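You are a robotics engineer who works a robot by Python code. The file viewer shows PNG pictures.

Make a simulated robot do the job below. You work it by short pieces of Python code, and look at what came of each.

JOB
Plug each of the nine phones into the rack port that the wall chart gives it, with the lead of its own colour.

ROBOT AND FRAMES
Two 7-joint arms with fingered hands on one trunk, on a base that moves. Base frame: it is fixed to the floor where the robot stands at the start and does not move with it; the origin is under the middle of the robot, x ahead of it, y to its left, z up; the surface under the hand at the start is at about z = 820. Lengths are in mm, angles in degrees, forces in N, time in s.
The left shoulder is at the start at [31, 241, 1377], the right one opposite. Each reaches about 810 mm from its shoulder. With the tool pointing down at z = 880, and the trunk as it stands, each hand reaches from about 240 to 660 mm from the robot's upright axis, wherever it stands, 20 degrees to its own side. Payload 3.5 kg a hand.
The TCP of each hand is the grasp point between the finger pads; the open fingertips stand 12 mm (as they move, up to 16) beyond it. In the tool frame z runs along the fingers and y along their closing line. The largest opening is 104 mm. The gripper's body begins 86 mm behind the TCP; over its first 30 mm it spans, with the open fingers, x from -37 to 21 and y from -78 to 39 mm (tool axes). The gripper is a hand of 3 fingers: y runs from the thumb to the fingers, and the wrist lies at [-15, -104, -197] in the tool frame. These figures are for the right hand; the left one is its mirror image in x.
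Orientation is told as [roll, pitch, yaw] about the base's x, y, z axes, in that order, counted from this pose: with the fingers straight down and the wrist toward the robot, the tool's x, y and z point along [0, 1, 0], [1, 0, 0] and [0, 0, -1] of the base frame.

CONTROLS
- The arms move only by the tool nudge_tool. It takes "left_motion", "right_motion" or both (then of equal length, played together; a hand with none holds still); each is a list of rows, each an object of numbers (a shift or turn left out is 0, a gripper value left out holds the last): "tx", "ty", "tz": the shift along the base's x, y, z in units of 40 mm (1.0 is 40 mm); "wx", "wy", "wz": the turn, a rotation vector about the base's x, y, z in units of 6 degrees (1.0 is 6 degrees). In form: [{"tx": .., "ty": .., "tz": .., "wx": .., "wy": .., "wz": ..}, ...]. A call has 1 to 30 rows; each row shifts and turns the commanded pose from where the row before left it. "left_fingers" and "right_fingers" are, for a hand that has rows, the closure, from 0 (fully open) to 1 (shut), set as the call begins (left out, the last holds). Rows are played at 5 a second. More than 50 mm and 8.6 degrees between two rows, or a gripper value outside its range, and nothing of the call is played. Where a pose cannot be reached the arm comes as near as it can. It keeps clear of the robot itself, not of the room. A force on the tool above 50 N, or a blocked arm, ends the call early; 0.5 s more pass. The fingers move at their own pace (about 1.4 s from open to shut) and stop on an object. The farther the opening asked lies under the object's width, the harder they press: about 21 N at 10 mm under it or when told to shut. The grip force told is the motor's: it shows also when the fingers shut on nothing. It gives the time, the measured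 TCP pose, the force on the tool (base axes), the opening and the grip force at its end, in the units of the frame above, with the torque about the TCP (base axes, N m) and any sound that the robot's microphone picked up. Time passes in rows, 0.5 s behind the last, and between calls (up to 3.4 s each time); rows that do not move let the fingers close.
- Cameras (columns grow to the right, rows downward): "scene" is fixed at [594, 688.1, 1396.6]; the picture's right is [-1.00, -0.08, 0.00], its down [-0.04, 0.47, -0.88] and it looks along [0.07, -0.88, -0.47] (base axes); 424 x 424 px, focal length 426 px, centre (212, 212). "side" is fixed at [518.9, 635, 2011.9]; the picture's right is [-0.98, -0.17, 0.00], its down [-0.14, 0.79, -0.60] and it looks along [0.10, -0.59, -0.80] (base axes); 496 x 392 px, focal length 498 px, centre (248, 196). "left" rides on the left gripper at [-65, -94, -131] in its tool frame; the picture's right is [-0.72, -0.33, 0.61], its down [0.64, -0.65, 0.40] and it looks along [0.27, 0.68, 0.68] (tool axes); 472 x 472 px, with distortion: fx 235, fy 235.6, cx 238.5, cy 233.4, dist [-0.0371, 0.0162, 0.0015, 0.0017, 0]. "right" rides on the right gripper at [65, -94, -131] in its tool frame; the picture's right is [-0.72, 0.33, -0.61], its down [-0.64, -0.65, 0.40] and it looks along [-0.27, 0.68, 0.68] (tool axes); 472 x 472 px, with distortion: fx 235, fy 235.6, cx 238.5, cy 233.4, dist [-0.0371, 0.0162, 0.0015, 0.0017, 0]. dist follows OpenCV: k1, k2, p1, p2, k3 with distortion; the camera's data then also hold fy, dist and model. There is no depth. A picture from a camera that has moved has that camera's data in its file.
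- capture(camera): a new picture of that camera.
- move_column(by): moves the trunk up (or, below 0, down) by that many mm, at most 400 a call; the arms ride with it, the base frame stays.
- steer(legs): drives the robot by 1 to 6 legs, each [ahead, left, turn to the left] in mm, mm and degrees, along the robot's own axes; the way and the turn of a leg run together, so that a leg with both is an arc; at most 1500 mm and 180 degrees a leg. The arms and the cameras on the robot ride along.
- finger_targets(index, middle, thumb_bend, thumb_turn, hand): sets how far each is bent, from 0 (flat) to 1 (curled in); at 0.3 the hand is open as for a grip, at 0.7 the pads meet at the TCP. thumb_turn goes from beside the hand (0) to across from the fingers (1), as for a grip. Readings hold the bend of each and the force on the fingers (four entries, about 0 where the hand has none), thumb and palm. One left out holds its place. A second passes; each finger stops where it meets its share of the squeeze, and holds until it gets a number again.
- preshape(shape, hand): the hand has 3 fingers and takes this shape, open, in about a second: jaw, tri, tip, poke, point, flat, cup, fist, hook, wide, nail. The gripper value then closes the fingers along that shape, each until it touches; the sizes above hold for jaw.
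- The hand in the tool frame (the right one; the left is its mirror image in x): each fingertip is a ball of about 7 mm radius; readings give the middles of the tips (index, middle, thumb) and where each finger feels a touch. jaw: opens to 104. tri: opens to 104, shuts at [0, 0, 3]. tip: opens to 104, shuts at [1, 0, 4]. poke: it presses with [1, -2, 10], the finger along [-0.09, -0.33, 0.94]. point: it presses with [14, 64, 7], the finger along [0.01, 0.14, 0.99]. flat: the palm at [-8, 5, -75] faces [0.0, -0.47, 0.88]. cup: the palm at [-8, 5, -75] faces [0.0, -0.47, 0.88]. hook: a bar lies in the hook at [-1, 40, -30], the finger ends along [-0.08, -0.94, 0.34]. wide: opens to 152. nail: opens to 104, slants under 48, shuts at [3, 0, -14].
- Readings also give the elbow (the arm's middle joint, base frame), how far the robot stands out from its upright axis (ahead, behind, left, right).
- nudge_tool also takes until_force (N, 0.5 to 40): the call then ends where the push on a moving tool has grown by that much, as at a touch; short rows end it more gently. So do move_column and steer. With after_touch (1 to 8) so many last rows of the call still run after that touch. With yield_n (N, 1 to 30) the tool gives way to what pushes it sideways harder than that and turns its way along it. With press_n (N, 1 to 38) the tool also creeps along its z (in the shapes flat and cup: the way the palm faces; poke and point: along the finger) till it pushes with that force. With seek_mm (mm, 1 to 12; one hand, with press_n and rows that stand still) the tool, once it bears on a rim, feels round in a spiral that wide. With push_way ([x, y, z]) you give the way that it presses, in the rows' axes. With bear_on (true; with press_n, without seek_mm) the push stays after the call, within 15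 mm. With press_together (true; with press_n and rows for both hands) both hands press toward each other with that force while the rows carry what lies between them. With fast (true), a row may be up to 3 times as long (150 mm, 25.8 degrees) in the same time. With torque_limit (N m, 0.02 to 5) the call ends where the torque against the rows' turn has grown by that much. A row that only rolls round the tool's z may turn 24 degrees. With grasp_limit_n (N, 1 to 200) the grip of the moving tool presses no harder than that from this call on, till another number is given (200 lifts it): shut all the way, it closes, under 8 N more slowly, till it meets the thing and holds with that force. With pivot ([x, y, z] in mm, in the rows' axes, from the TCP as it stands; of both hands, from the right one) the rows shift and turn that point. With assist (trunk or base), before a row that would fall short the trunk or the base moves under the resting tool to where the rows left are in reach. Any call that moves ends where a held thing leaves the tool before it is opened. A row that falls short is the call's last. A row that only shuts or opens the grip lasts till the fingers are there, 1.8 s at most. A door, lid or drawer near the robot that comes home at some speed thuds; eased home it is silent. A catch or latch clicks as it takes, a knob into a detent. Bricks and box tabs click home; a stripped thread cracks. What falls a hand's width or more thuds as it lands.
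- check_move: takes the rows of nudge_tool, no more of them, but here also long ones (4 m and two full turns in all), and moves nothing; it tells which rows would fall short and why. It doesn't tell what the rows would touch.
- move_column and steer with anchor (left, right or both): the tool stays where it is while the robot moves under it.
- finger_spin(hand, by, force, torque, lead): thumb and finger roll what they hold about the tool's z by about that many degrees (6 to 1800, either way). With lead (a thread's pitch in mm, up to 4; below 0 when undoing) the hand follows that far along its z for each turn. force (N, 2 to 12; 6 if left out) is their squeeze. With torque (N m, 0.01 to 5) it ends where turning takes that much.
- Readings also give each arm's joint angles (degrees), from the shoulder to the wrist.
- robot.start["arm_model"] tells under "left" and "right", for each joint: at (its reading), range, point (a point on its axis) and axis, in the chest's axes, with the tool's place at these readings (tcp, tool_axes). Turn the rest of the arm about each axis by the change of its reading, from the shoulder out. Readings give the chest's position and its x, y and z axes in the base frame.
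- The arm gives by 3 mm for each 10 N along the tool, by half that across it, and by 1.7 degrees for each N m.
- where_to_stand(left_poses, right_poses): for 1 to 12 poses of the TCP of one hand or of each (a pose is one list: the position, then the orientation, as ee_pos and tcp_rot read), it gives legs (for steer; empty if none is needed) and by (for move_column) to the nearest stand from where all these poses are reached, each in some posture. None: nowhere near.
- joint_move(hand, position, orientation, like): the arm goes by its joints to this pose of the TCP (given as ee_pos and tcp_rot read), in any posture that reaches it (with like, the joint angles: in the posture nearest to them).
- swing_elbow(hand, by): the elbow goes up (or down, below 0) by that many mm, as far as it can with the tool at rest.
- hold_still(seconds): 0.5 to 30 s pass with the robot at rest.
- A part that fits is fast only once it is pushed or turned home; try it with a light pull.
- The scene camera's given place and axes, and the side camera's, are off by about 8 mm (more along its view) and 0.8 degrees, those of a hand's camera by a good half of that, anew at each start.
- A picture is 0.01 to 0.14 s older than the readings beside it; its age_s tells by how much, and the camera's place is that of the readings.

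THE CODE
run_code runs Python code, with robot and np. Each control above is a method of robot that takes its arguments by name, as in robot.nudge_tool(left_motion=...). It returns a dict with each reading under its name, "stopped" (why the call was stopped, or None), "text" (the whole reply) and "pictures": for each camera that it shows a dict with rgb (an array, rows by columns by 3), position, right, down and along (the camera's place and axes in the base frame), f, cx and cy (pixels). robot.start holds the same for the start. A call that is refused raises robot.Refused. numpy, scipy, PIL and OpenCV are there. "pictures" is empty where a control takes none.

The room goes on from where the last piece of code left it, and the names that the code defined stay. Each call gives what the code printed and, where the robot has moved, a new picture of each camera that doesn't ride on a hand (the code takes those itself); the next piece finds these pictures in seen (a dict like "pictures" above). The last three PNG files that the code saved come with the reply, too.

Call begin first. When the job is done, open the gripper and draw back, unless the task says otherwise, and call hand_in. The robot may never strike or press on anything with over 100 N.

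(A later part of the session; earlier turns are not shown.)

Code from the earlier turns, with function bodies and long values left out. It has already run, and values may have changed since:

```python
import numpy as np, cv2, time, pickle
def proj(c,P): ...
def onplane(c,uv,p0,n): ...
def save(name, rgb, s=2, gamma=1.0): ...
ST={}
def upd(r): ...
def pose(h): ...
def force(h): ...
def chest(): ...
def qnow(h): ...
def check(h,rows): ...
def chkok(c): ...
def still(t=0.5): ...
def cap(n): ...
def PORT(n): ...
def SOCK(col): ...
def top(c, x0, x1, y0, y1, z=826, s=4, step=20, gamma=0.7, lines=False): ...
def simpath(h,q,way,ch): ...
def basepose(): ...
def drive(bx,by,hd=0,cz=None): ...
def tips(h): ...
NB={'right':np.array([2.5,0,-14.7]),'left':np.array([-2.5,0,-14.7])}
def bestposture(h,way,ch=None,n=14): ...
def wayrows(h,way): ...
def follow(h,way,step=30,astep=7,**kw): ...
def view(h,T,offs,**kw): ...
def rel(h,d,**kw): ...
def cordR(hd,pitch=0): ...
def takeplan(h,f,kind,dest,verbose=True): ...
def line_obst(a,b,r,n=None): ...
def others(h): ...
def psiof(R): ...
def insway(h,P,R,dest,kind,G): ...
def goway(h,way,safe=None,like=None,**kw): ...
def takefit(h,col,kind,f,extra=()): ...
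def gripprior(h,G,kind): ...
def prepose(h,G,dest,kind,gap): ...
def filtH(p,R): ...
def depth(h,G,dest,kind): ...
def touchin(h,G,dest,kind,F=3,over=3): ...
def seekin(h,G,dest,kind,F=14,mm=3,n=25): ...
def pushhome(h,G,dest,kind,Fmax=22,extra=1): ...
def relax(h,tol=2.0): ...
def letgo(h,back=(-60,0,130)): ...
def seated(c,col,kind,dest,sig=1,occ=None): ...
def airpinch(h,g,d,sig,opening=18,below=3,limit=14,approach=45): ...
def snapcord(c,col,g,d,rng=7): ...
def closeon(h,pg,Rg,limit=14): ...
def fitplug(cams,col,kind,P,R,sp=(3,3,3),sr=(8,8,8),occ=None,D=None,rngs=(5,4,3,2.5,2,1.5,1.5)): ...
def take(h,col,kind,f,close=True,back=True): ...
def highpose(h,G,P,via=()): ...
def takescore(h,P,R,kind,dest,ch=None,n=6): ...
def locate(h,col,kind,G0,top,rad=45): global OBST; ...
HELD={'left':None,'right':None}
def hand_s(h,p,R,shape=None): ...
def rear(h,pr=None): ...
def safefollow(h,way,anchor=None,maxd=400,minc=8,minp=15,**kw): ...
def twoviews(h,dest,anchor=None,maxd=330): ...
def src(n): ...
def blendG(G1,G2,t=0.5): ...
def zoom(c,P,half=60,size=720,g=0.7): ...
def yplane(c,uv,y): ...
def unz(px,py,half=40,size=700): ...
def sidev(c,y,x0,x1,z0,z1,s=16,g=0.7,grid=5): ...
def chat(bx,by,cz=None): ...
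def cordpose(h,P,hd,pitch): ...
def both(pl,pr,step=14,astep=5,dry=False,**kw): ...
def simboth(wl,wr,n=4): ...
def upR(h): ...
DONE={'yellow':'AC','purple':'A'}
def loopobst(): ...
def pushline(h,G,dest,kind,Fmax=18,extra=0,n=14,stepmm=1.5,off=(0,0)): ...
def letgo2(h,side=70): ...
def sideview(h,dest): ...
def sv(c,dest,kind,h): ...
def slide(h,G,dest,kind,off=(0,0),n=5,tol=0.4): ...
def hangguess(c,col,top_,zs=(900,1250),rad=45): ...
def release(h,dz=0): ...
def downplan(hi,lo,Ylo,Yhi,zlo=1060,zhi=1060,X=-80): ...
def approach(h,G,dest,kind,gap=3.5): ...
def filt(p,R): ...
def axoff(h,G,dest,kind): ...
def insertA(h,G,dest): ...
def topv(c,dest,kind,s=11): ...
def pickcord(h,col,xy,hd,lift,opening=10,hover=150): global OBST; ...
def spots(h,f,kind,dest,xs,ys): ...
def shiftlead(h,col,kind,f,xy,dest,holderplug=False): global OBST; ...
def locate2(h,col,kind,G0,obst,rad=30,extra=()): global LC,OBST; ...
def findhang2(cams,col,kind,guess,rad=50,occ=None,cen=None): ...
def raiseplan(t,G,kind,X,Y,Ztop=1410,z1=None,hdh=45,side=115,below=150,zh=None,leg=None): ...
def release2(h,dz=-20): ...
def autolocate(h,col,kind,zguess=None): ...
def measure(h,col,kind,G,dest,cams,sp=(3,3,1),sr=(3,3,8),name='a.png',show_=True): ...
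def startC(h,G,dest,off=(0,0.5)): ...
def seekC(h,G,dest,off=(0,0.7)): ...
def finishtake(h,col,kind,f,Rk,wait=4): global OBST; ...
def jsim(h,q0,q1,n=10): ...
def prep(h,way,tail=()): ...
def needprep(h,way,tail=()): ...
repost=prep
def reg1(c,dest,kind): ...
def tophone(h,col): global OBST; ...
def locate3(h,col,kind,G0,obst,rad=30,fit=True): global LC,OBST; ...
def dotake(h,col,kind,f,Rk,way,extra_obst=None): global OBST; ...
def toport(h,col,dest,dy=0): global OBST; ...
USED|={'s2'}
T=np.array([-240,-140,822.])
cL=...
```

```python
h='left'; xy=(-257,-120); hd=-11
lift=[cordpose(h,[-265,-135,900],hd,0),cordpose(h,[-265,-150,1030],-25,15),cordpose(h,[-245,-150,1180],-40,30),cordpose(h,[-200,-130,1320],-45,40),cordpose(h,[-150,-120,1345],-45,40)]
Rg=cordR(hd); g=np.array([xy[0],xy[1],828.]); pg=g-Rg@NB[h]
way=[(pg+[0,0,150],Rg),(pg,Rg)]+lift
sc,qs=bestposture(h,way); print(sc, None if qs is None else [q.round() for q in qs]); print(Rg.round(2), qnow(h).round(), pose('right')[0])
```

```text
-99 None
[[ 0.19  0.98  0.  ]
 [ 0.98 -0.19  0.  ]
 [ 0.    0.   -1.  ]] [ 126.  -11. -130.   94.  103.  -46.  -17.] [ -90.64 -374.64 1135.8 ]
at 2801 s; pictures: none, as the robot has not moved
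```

```python
for k in range(2,len(way)+1):
    sc,qs=bestposture(h,way[:k],n=10); print(k,round(sc), None if qs is None else qs[-1].round())
ch=chest(); print(ch)
for dx,dy in [(-40,0),(-40,-60),(0,-60),(-80,0),(-80,-60),(0,60)]:
    c2=(ch[0]+[dx,dy,0],)+tuple(ch[1:])
    sc,qs=bestposture(h,way,ch=c2,n=8); print(dx,dy,round(sc))
```

```text
2 11 [ 44.  22. -89. 111.   3. -82.  80.]
3 15 [ 56.  19. -92. 120.  14. -94.  86.]
4 6 [ 69.  20. -89. 138.  15. -97.  80.]
5 -99 None
6 -99 None
7 -99 None
(array([-586.19, -130.11, 1259.8 ]), array([[ 1.  , -0.  ,  0.09],
       [ 0.  ,  1.  ,  0.  ],
       [-0.09, -0.  ,  1.  ]]))
-40 0 8
-40 -60 2
0 -60 -99
-80 0 16
-80 -60 10
0 60 8
at 2801 s; pictures: none, as the robot has not moved
```

```python
drive(-700,-120)
sc,qs=bestposture(h,way,n=10); print(sc)
pickcord('left','green',xy,hd,lift)
c=cap('left'); save('a.png',c['rgb'],2)
```

```text
base [-695.8 -115.5   -0.1] chest [-667. -120. 1260.]
16.81973551971123
OFF left [-1.3 -2.7 -0.6] 0.3
 snap -2.0 [-1.8  0.3 -0.9]
 at [-259.2 -119.9  822. ]
 down: err [ 1.5  0.9 -1.1] tip z [827.3 828.1] F [-0.3  0.5  1.8] touch [[-7.0, 14.7, -7.0], None, None] 
 shut: w 0.0 gf 14.2 tip z [826.6 828.7] touch [[-6.5, 7.8, -6.1], None, None] 
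 up: w 0.0 gf 14.3 touch None
at 2824 s; pictures: scene, side, b.png, a.png
```

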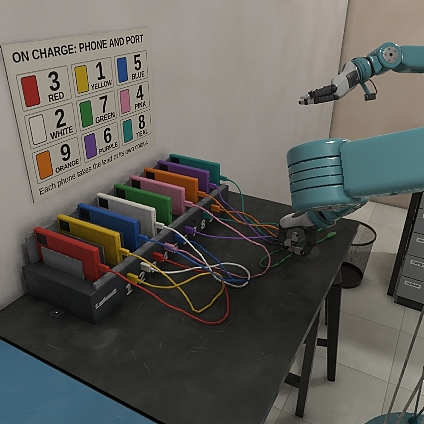

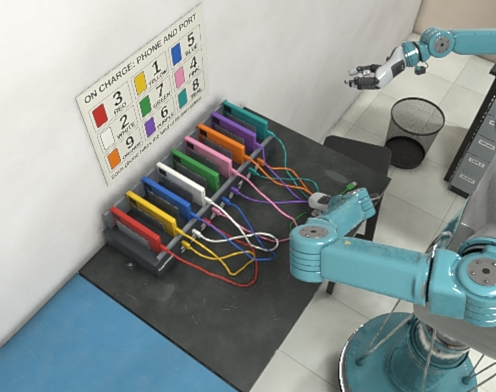

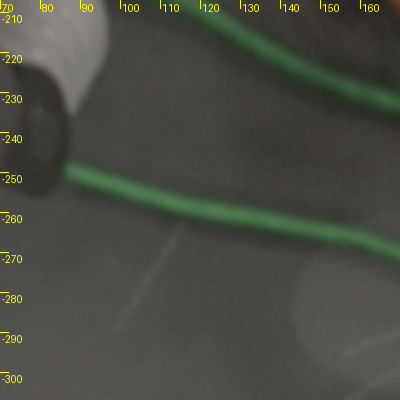

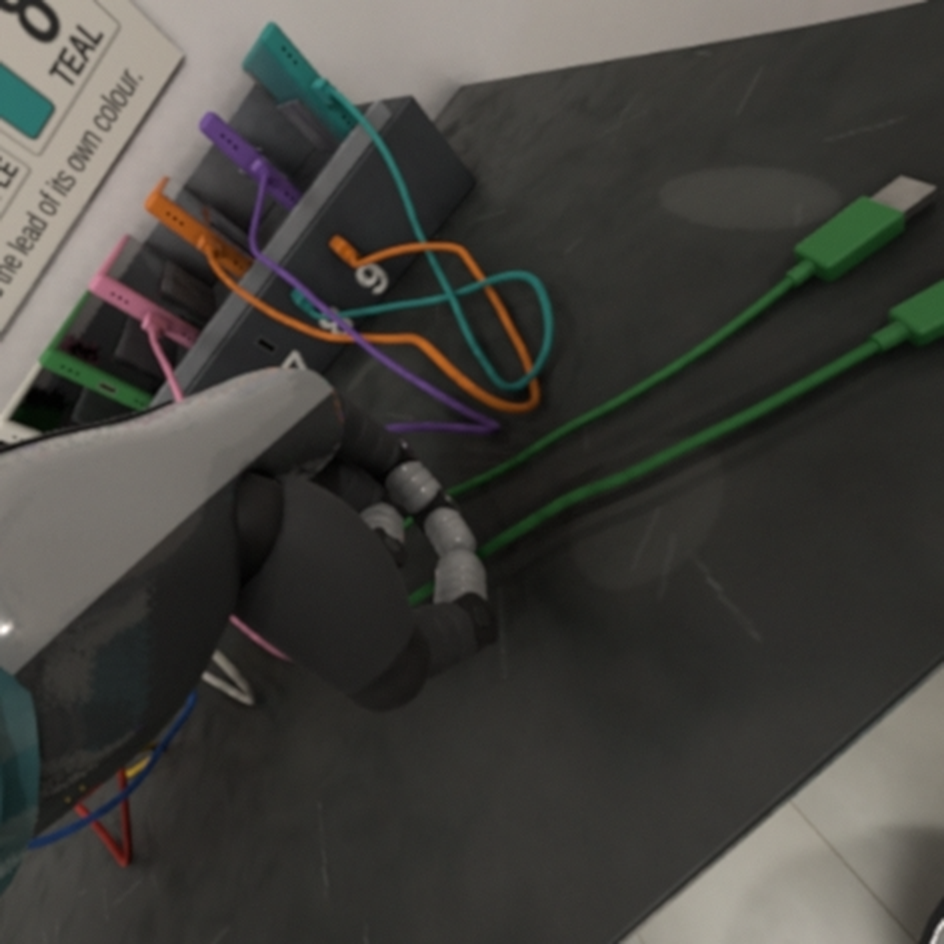

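```python
r=follow('left',lift[:2],step=7,astep=3,until_force=3); print(r['stopped'],force('left').round(1)); still(0.5)
save('a.png',cap('left')['rgb'],1.5)
```

```text
None [0.5 0.2 0.3]
at 2832 s; pictures: scene, side, a.png
```

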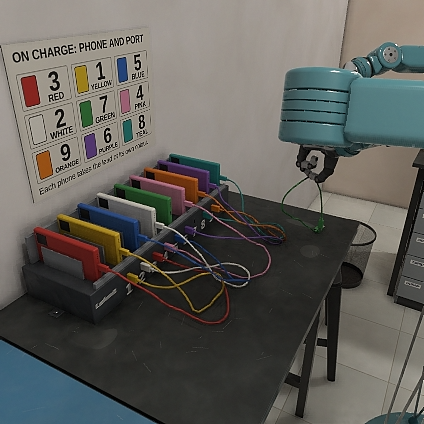

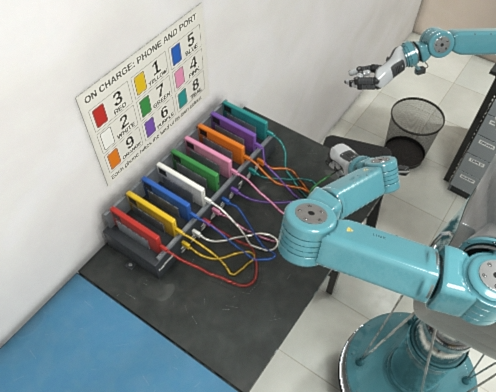

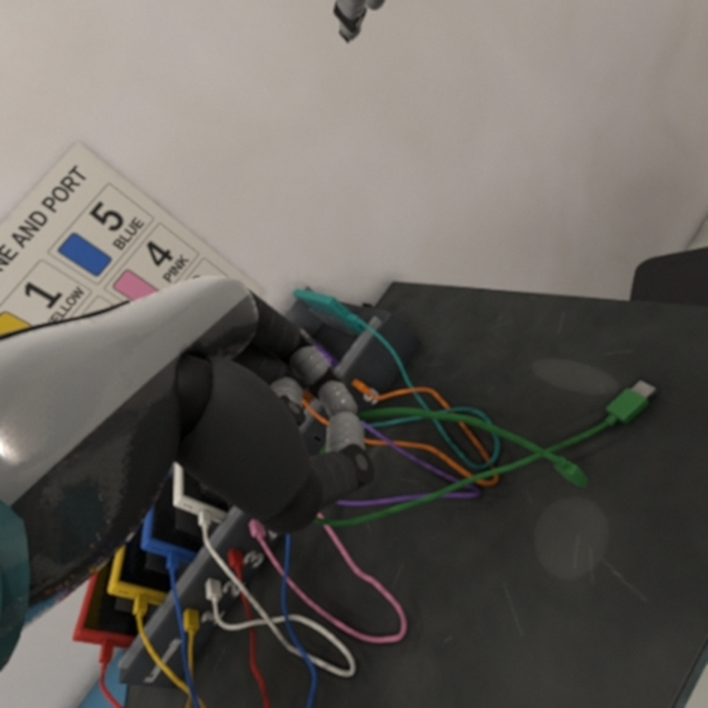

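```python
r=follow('left',lift[2:],step=7,astep=3,until_force=3); print(r['stopped'],force('left').round(1)); still(1)
print(tips('left').round(), pose('right')[0])
save('a.png',cap('left')['rgb'],1.5)
```

```text
None [-0.8  0.3  0.5]
[[-149. -124. 1347.]
 [-165.  -91. 1378.]
 [-155. -115. 1341.]] [-172.51 -364.08 1136.7 ]
at 2849 s; pictures: scene, side, a.png
```

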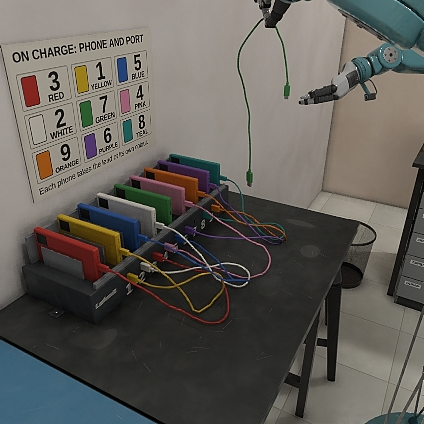

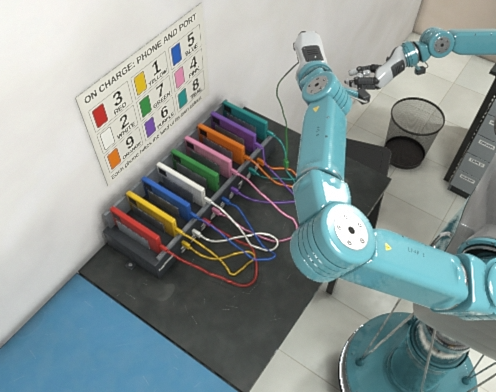

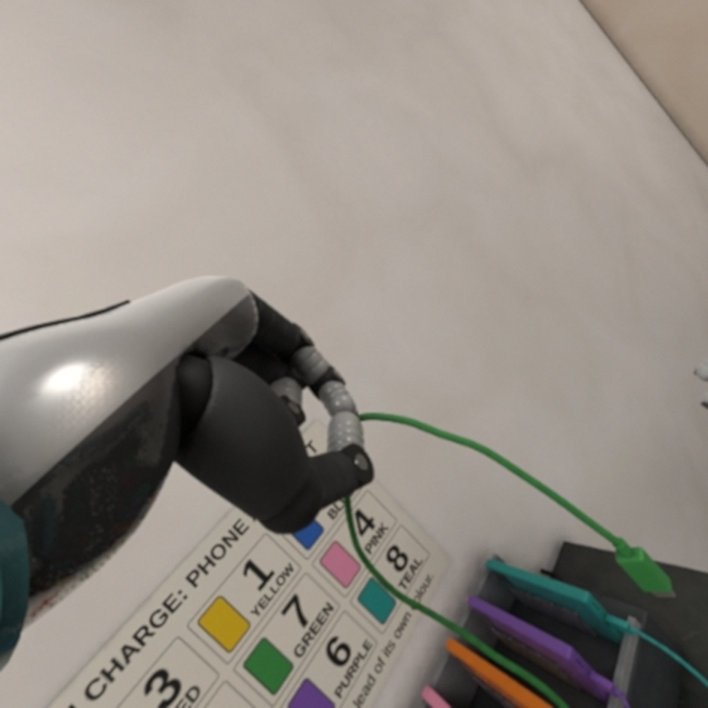

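```python
r=upd(robot.steer(legs=[[65,0,0]],anchor='left')); print(r['stopped'],basepose().round(1),tips('left').round()); still(3)
cs=cap('scene'); cd=cap('side')
save('a.png',np.hstack([cv2.resize(cs['rgb'][100:260,190:350],(560,560),interpolation=cv2.INTER_CUBIC),cv2.resize(cd['rgb'][70:230,210:370],(560,560),interpolation=cv2.INTER_CUBIC)]),1)
for y in (-60,-100,-140):
    P=onplane(cs,np.array([250,178.]),np.array([0,y,0.]),np.array([0,1.,0])); print(P.round(),proj(cd,P).round())
```

```text
None [-634.4 -121.9    0.2] [[-148. -124. 1345.]
 [-164.  -91. 1376.]
 [-154. -115. 1339.]]
[-158.  -60. 1034.] [280. 176.]
[-141. -100. 1016.] [282. 168.]
[-124. -140.  997.] [284. 160.]
at 2854 s; pictures: scene, side, a.png
```

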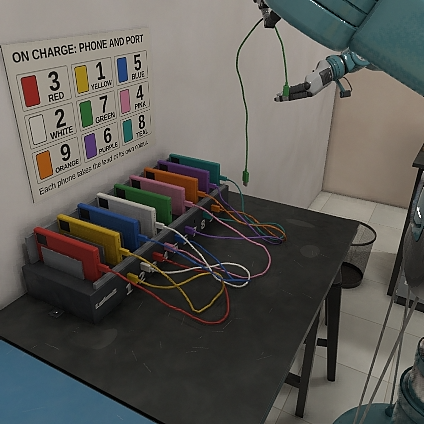

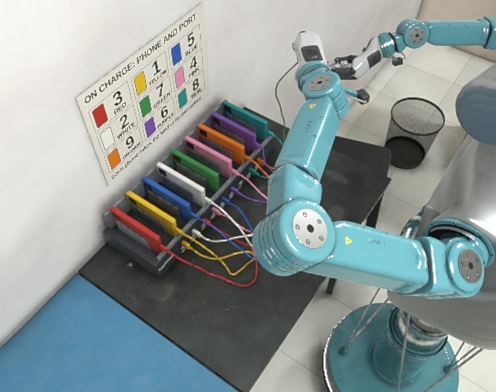

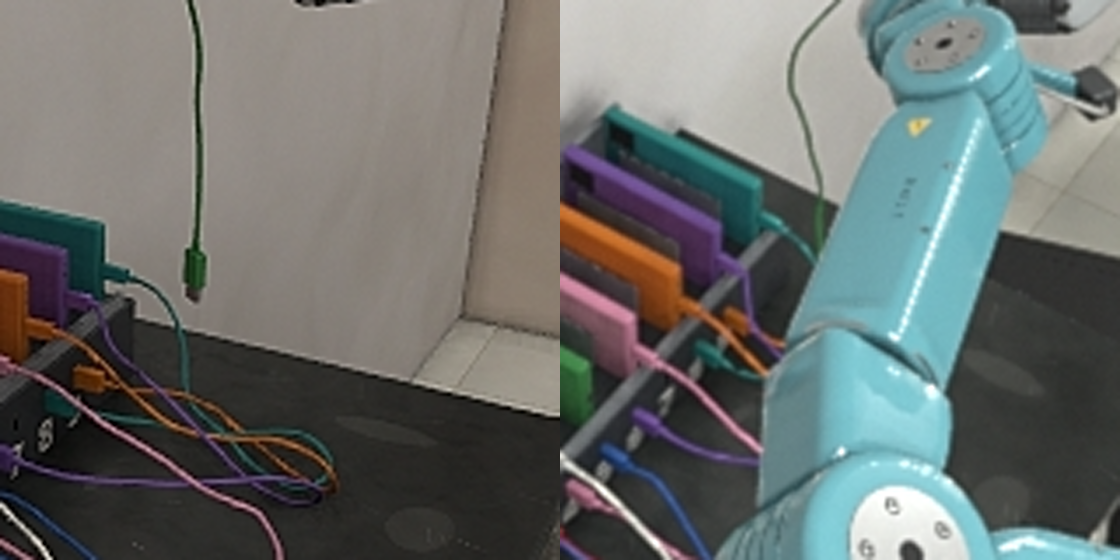

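```python
cr=cap('right'); cl=cap('left'); cs=cap('scene')
save('a.png',np.hstack([cv2.resize(cr['rgb'],(708,708)),cv2.resize(cl['rgb'],(708,708))]),1)
print(pose('right'),qnow('right').round())
for y in (-120,-150,-180,-210):
    P=onplane(cs,np.array([287,92.]),np.array([0,y,0.]),np.array([0,1.,0])); print(P.round(),(proj(cl,P)*1.5).round(),(proj(cr,P)*1.5).round())
for y in (-60,-100,-140):
    P=onplane(cs,np.array([246,177.]),np.array([0,y,0.]),np.array([0,1.,0])); print(P.round(),(proj(cr,P)*1.5).round())
```

```text
(array([-106.01, -362.64, 1135.3 ]), array([[-0.37, -0.19,  0.91],
       [-0.1 ,  0.98,  0.16],
       [-0.92, -0.03, -0.39]])) [  63.   77.  -60.  118.  110.  -24. -105.]
[-205. -120. 1209.] [643. 655.] [548. 205.]
[-194. -150. 1202.] [640. 582.] [538. 219.]
[-184. -180. 1195.] [639. 529.] [527. 235.]
[-174. -210. 1189.] [637. 489.] [514. 254.]
[-149.  -60. 1035.] [369. 175.]
[-131. -100. 1016.] [338. 188.]
[-113. -140.  997.] [303. 202.]
at 2854 s; pictures: a.png
```

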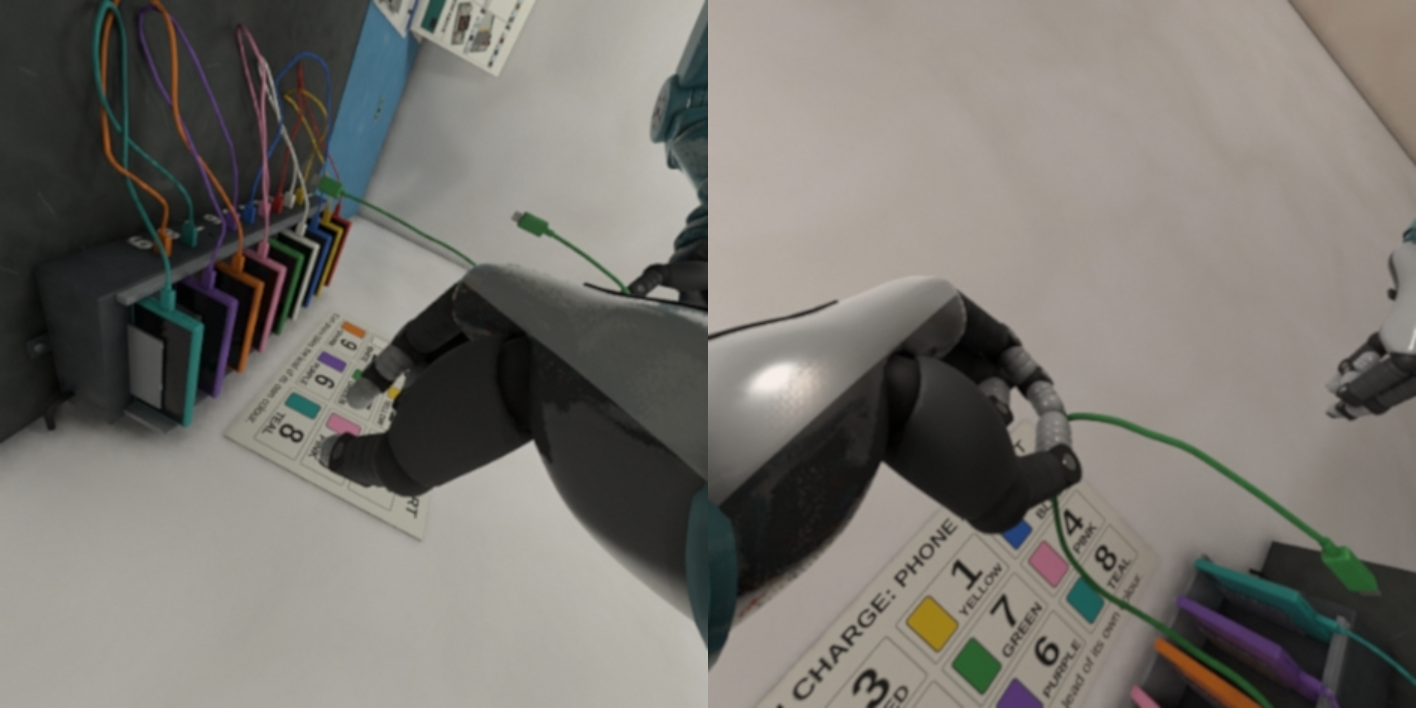

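```python
w=[cordpose('left',[-160,-120,1345],-65,40),cordpose('left',[-175,-120,1345],-90,40)]
c=check('left',wayrows('left',w)); print(chkok(c),c['text'][:200])
sc,qs=simpath('left',qnow('left'),[pose('left')]+w,chest()); print(sc)
if chkok(c):
    r=follow('left',w,step=6,astep=2.5,until_force=3); print(r['stopped']); still(4)
    cr=cap('right'); cl=cap('left'); cs=cap('scene')
    save('a.png',np.hstack([cv2.resize(cr['rgb'],(708,708)),cv2.resize(cs['rgb'],(708,708))]),1)
```

```text
True every row is in reach
left fingertips at the last pose, as now bent (base frame): [[531.0, -207.0, 1346.0], [557.0, -181.0, 1377.0], [538.0, -198.0, 1340.0]]
27.0
None
at 2863 s; pictures: scene, side, a.png
```

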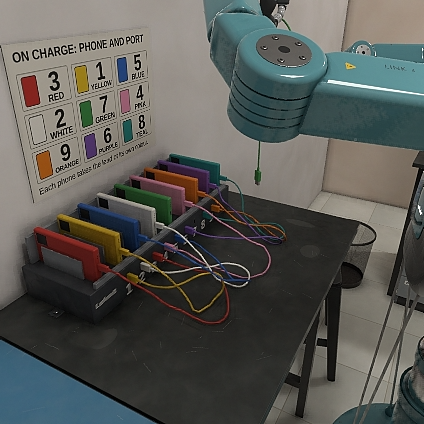

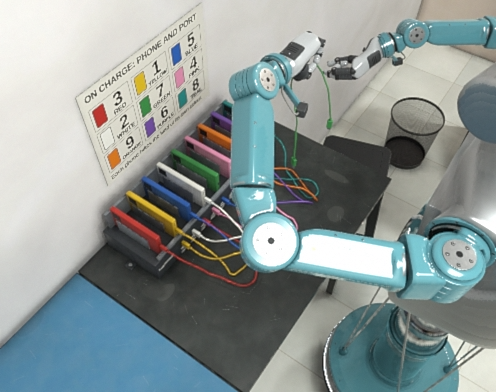

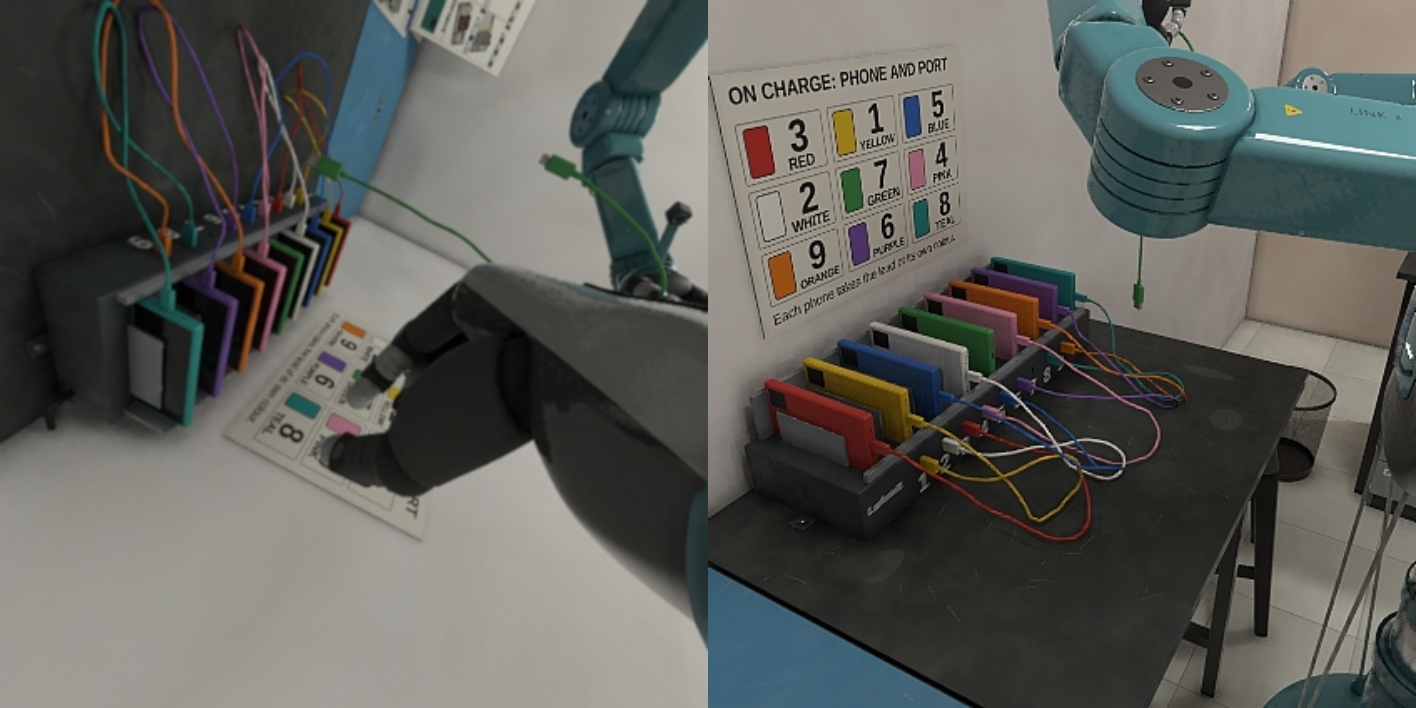

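```python
def tri_(obs,x0):
    from scipy.optimize import least_squares
    s=least_squares(lambda P:np.concatenate([proj(c,P)-np.array(uv) for c,uv in obs]),np.array(x0,float)); return s.x,np.abs(s.fun).max()
cd=cap('side')
PA,e=tri_([(cr,(329/1.5,166/1.5)),(cs,((1139-708)/1.67,294/1.67)),(cd,(294,160))],[-150,-120,1010]); print(PA.round(),e)
PC,e=tri_([(cr,(562/1.5,168/1.5)),(cd,(329,123))],[-230,-120,1200]); print(PC.round(),e)
top_=tips('left')[[0,2]].mean(0)
obstG=np.vstack([line_obst(PA-[0,0,35],top_+[20,0,0],32),line_obst(PC-[0,0,20],top_,25),loopobst()])
dest=PORT(7)
Rn=None
f=locate3('right','green','A',PA,obstG,rad=35)
```

```text
[-153. -135. 1012.] 2.8589257153250287
[-233. -139. 1198.] 0.41656599794345084
  psi scores [(174, 0.96), (51, 1.45), (54, 1.49), (56, 1.5), (59, 1.48), (63, 1.42), (91, 1.05), (143, 0.94), (169, 0.97)]
  cen [-153.7 -127.6 1011. ] X [ 0.01 -0.   -1.  ] psi 57 q 0.66 sd [0.4 0.1 0.2 2.4 0.9 0.6]
at 2869 s; pictures: scene, side, a.png, b.png
```

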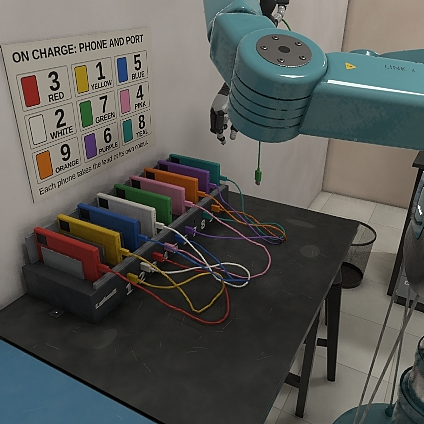

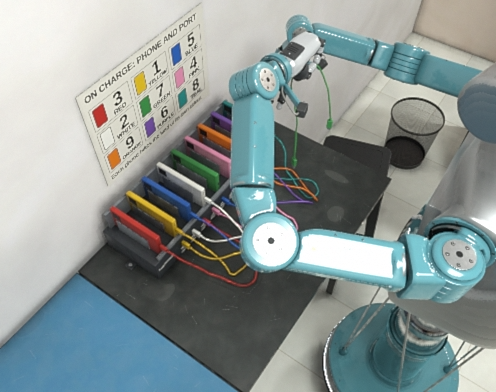

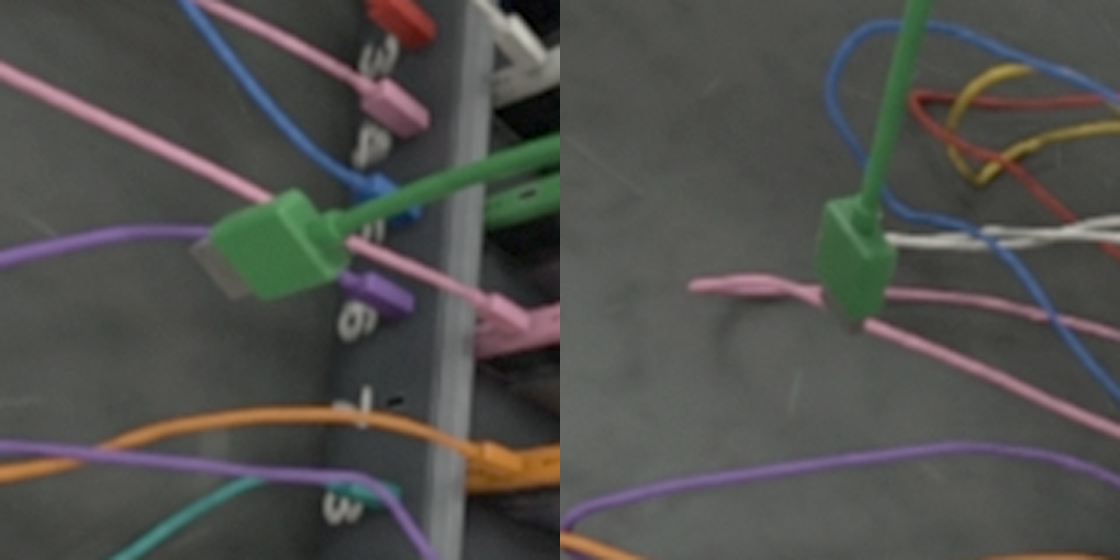

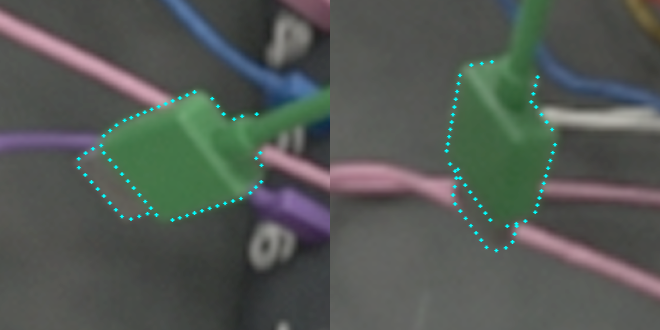

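```python
sc,Rk,way,qs=takeplan('right',f,'A',dest); print(sc)
print(needprep('right',way))
p,Rt=way[1]; print(p.round(),Rt.round(2))
# clearance of the hanging small plug from the taking hand
Cl=line_obst(PC-[0,0,20],top_,10)
print('wrist',(p+Rt@np.array([-15,-104,-197])).round(),'cam',(p+Rt@np.array([65,-94,-131])).round(),'C',PC.round())
```

```text
option psi 57 score 26 pair 180 [ 58.  17. -43.  72.  90. -80.  -7.]
  option psi -123 score -99 pair -99 None
26.421297277442733
 from here: score 31
False
[-152. -129. 1016.] [[-0.64  0.55 -0.53]
 [ 0.42  0.83  0.35]
 [ 0.64  0.   -0.77]]
wrist [ -95. -291. 1159.] cam [-176. -226. 1159.] C [-233. -139. 1198.]
at 2869 s; pictures: none, as the robot has not moved
```

```python
GA=dotake('right','green','A',f,Rk,way,extra_obst=np.vstack([loopobst(),line_obst(PC-[0,0,20],top_,15)]))
print(GA)
```

```text
refit cen [-154.4 -127.4 1011.2] X [ 0.01 -0.   -1.  ] psi 58 q 0.59 sd [0.7 0.4 0.5 2.5 0.6 0.6] moved [-0.6  0.2  0.2]
 take: tips in plug [[-14.1, -2.3, 17.2], [-15.2, -1.9, -19.5]] q 0.57
 take: tips in plug [[-15.2, 2.2, 19.0], [-16.2, 1.8, -17.8]] q 0.64
 take: tips in plug [[-13.6, 1.0, 18.0], [-14.6, 1.1, -18.8]] q 0.61
 shut: w 3.5 gf 21.0 touch [[1.0, 5.6, 4.0], None, [-0.7, -3.2, 3.1]] [[1.2, 9.4, 4.1], [-8.5, -1.7, -57.8], [0.0, -6.4, 2.0]]
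(array([-9.78,  1.5 , 13.92]), array([[-0.65,  0.76,  0.  ],
       [ 0.  , -0.  ,  1.  ],
       [ 0.76,  0.65,  0.  ]]))
at 2884 s; pictures: scene, side, a.png
```

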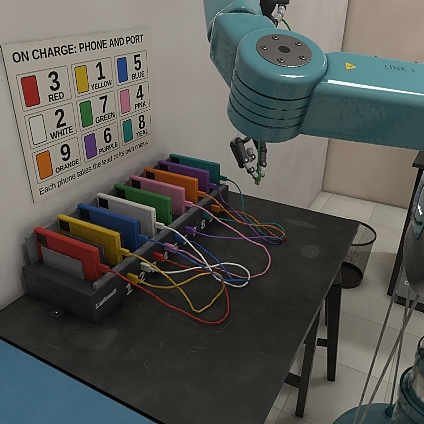

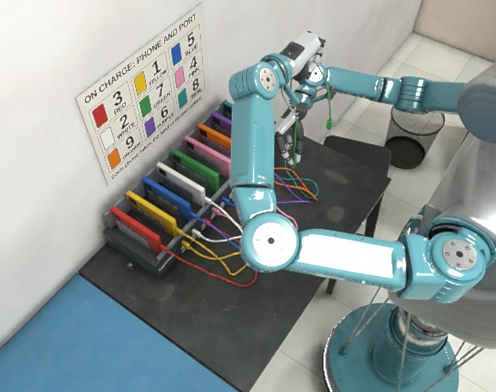

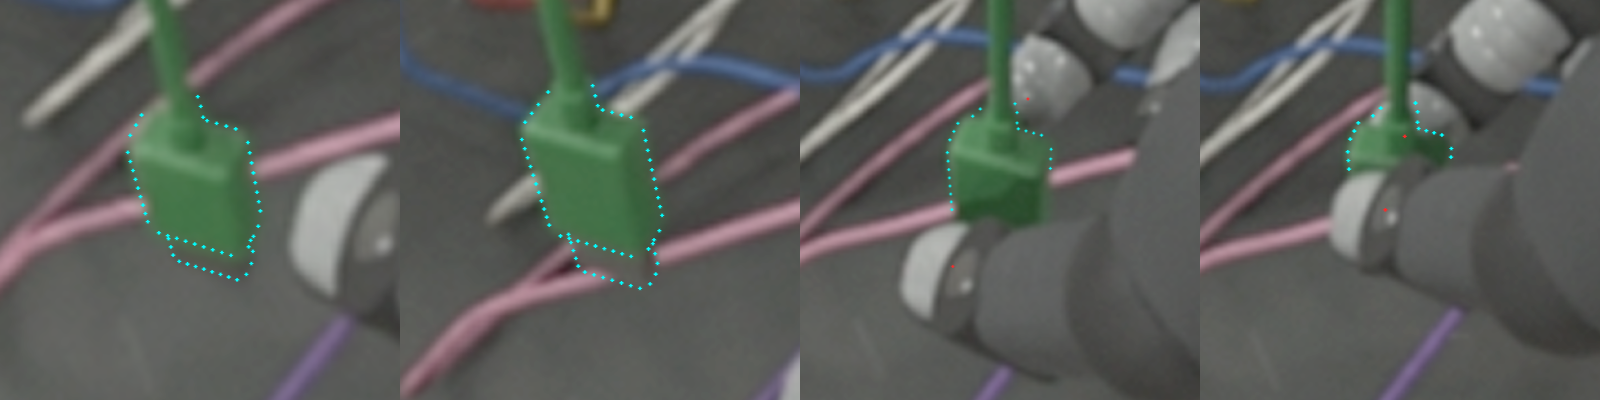

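```python
HELD['right']=(GA,'A'); OBST=np.zeros((0,4))
leg=np.linalg.norm(tips('left')[[0,2]].mean(0)-rear('right')); print(leg)
for hdh in (60,45):
    wl,wr,ok=raiseplan('right',GA,'A',-100,-130,Ztop=1460,side=130,below=leg-45,zh=[1315,1300,1260],hdh=hdh); print(hdh,ok)
    if ok: break
```

```text
313.53544042786234
 scores 25 25 pair [179, 181, 184, 191, 201, 191, 166, 156, 157, 112, 81, 64, 73, 87, 116, 148, 185] tether [315, 297, 282, 272, 267, 259, 253, 250, 248, 194, 153, 136, 152, 167, 194, 230, 271]
60 True
at 2884 s; pictures: scene, side
```

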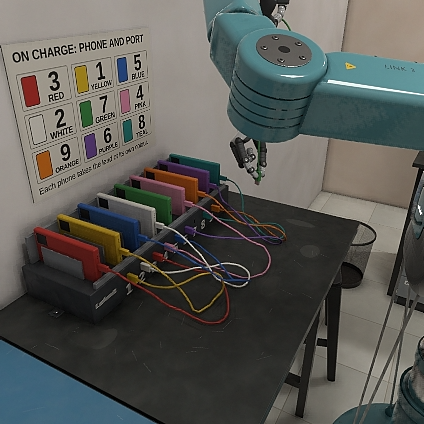

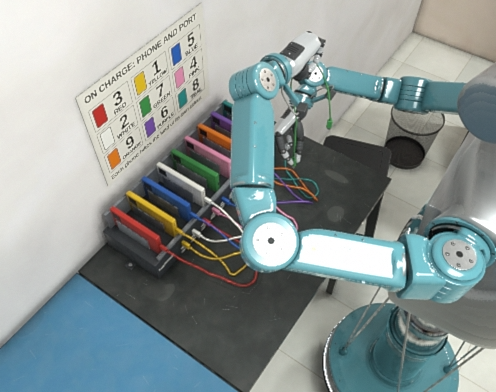

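```python
for a,b in zip(wl,wr):
    r=both(a,b,step=12,astep=4)
    print(force('left').round(1),force('right').round(1),ST['right_grip_width'], r['stopped'] if isinstance(r,dict) else r)
still(1)
save('a.png',np.hstack([cap('left')['rgb'],cap('right')['rgb']]),1.4)
```

```text
[0.9 0.1 0.3] [0.  0.4 0.2] 3.5 None
[-0.5 -0.   0.2] [-0.3 -0.6 -0.3] 3.7 None
[ 0.3 -0.3  0.2] [ 0.1  0.6 -0.3] 3.3 None
[-0.7  0.4  0.3] [-0.   0.1 -0.1] 4.4 None
at 2901 s; pictures: scene, side, a.png
```

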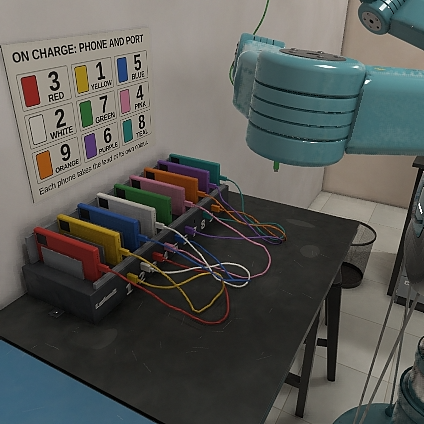

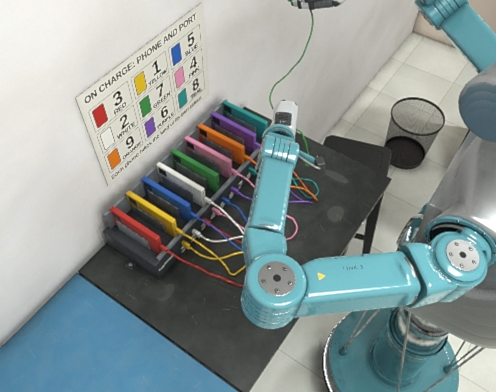

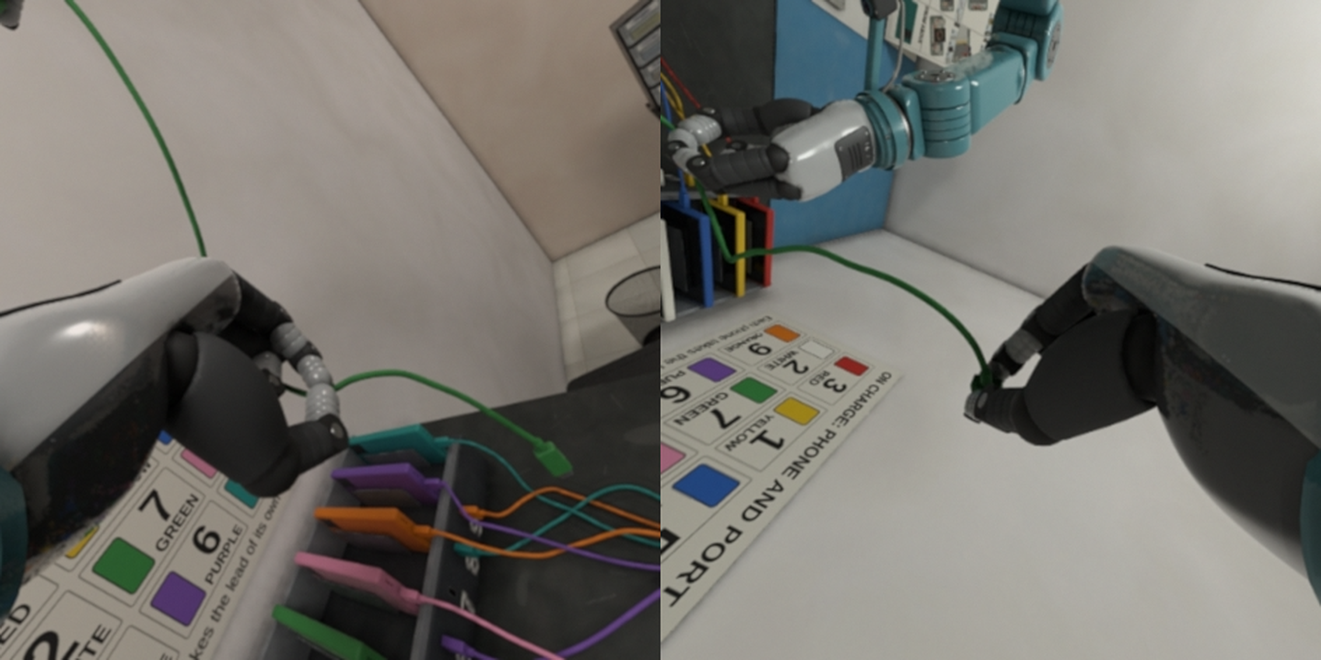

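```python
release2('left')
tp=rear('right'); G0=np.array([tp[0]-30,tp[1]-5,tp[2]-465]); print(tp.round(),G0.round(),pose('left')[0])
cs=cap('scene'); cd=cap('side'); cl=cap('left'); print(proj(cs,G0).round(),proj(cd,G0).round(),proj(cl,G0).round())
save('a.png',cl['rgb'],1.5)
```

```text
[-128. -140. 1453.] [-158. -145.  988.] [-171.77  -32.11 1196.3 ]
[264. 184.] [296. 167.] [370. 317.]
at 2918 s; pictures: scene, side, a.png
```

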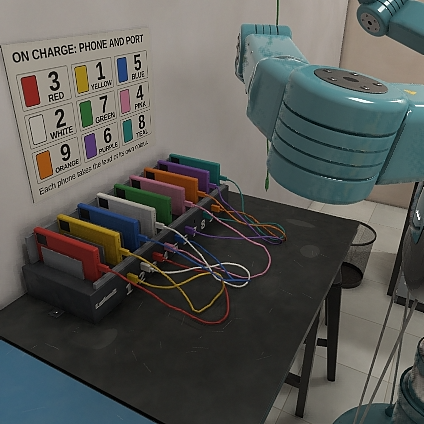

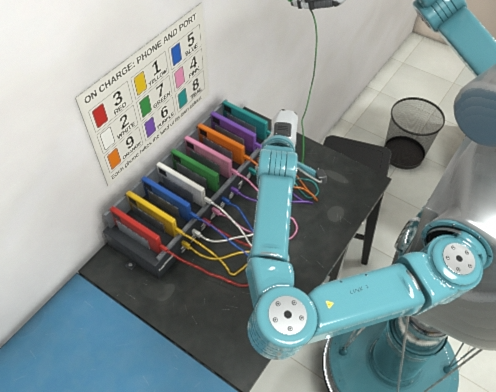

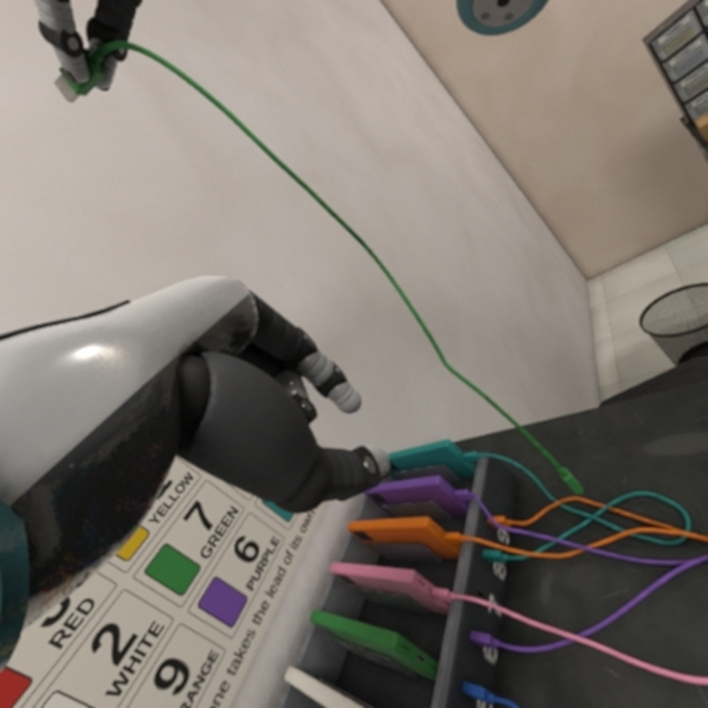

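```python
G0,e=tri_([(cl,(571/1.5,480/1.5)),(cs,(267,183))],G0); print(G0.round(),e)
obstG=np.vstack([line_obst(G0-[0,0,35],tp,32),loopobst()])
dest=SOCK('green')
f=locate3('left','green','C',G0,obstG,rad=35)
sc,Rk,way,qs=takeplan('left',f,'C',dest); print(sc)
```

```text
[-175. -132.  996.] 1.942504029203974
  psi scores [(18, 1.39), (23, 1.42), (27, 1.41), (47, 1.21), (67, 1.15), (94, 1.01), (115, 0.94), (137, 1.02), (13, 1.35)]
  cen [-171.3 -139.9  986.9] X [ 0.01 -0.01 -1.  ] psi 24 q 0.64 sd [0.5 0.4 0.3 3.6 1.1 1.6]
  option psi 24 score 13 pair 277 [ 23.   5. -43. 121.  -9. -84.  84.]
  option psi -156 score -99 pair -99 None
13.120570103440116
at 2923 s; pictures: scene, side, a.png, b.png
```

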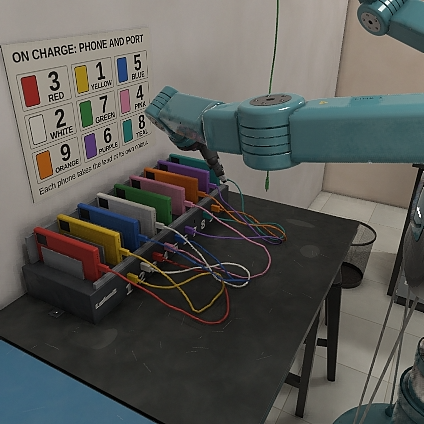

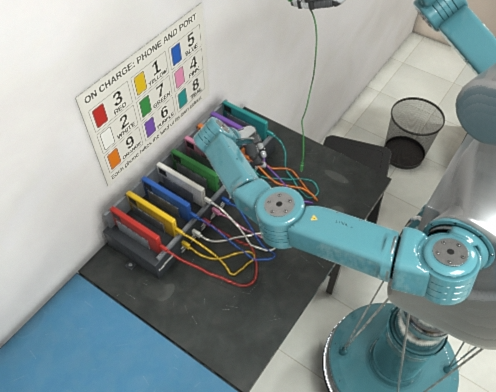

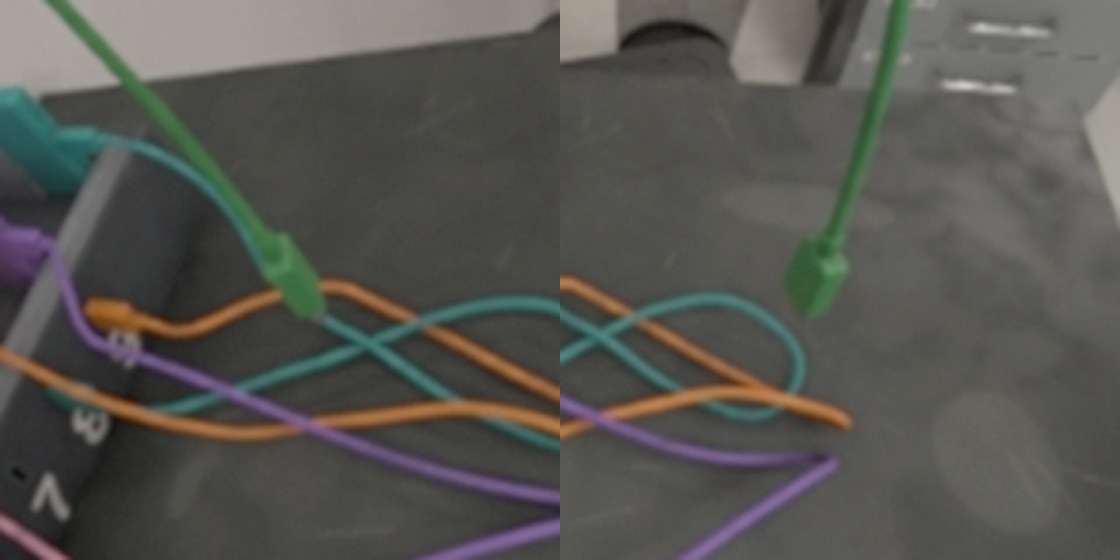

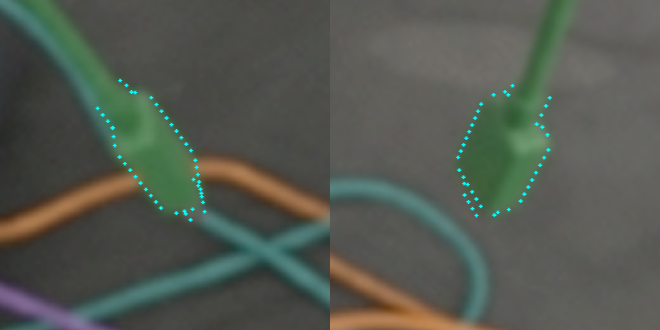

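```python
if needprep('left',way): repost('left',way)
GC=dotake('left','green','C',f,Rk,way,extra_obst=loopobst()); print(GC)
```

```text
from here: score 13
 refit cen [-171.8 -140.4  987.2] X [ 0.01 -0.01 -1.  ] psi 25 q 0.54 sd [0.8 0.5 0.5 3.3 0.6 0.6] moved [-0.5 -0.5  0.2]
 take: tips in plug [[-15.2, -1.8, 19.1], [-16.4, -1.3, -19.5]] q 0.76
 take: tips in plug [[-13.6, -0.9, 20.5], [-14.9, -0.1, -18.2]] q 0.7
 shut: w 2.7 gf 20.9 touch [[-1.7, 1.7, 4.2], None, [-0.1, -6.0, 3.7]] [[-2.4, 4.3, 3.8], [9.7, -2.0, -57.9], [-0.6, -10.6, 2.5]]
(array([ 9.86, -3.15, 13.95]), array([[ 0.66,  0.75,  0.  ],
       [ 0.  ,  0.  ,  1.  ],
       [ 0.75, -0.66,  0.  ]]))
at 2938 s; pictures: scene, side, a.png
```

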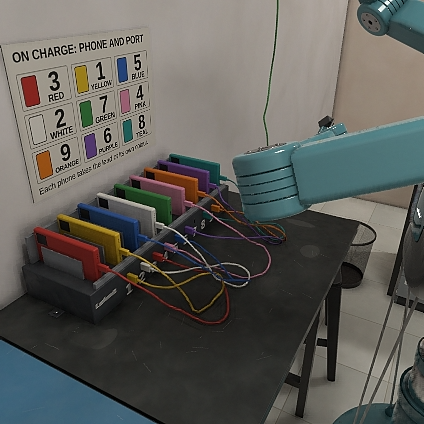

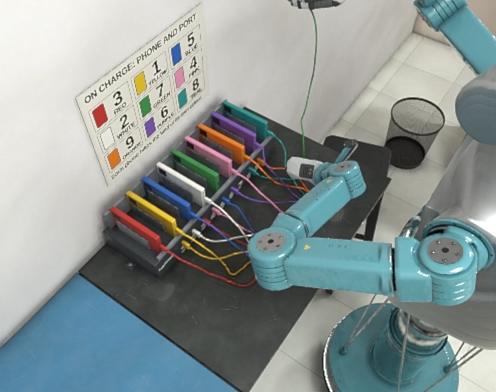

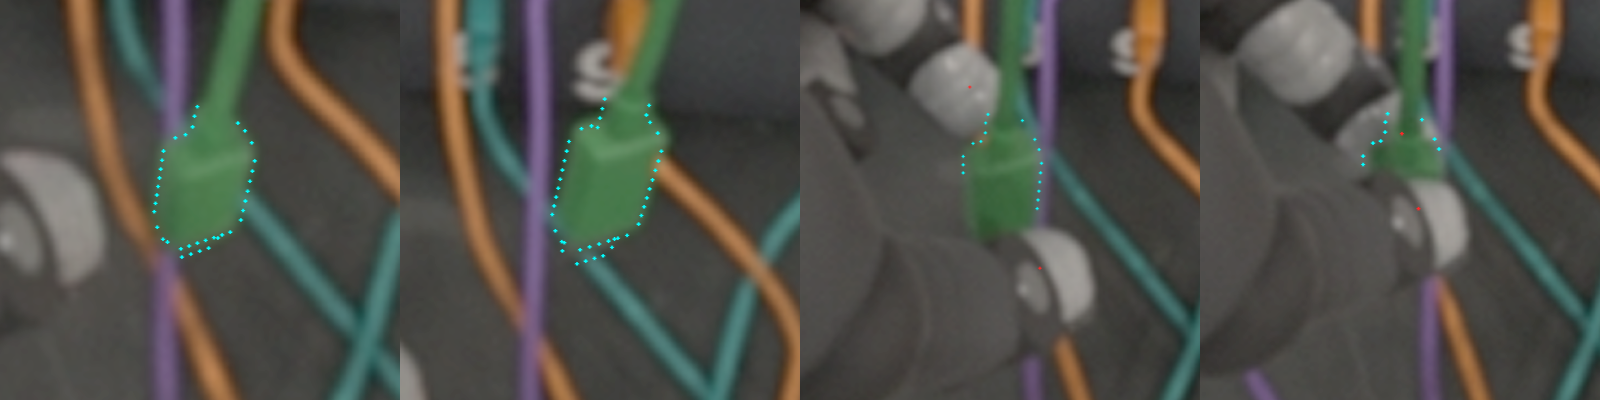

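```python
HELD['left']=(GC,'C'); OBST=np.zeros((0,4)); dest=PORT(7); print(dest,SOCK('green'),basepose())
wl,wr,ok=downplan('right','left',Ylo=dest[1]+150,Yhi=dest[1]-10,zlo=1100,zhi=1050); print(ok)
```

```text
[ -4.52 -90.09 867.85] [  6.09  -2.02 929.9 ] [-634.67 -121.9     0.23]
 scores 18 27 pair [275, 275, 234, 200, 179, 164, 151, 142, 139, 125, 92, 78, 76] tether [449, 401, 356, 317, 286, 260, 237, 216, 197, 171, 157, 156, 168]
True
at 2938 s; pictures: scene, side
```

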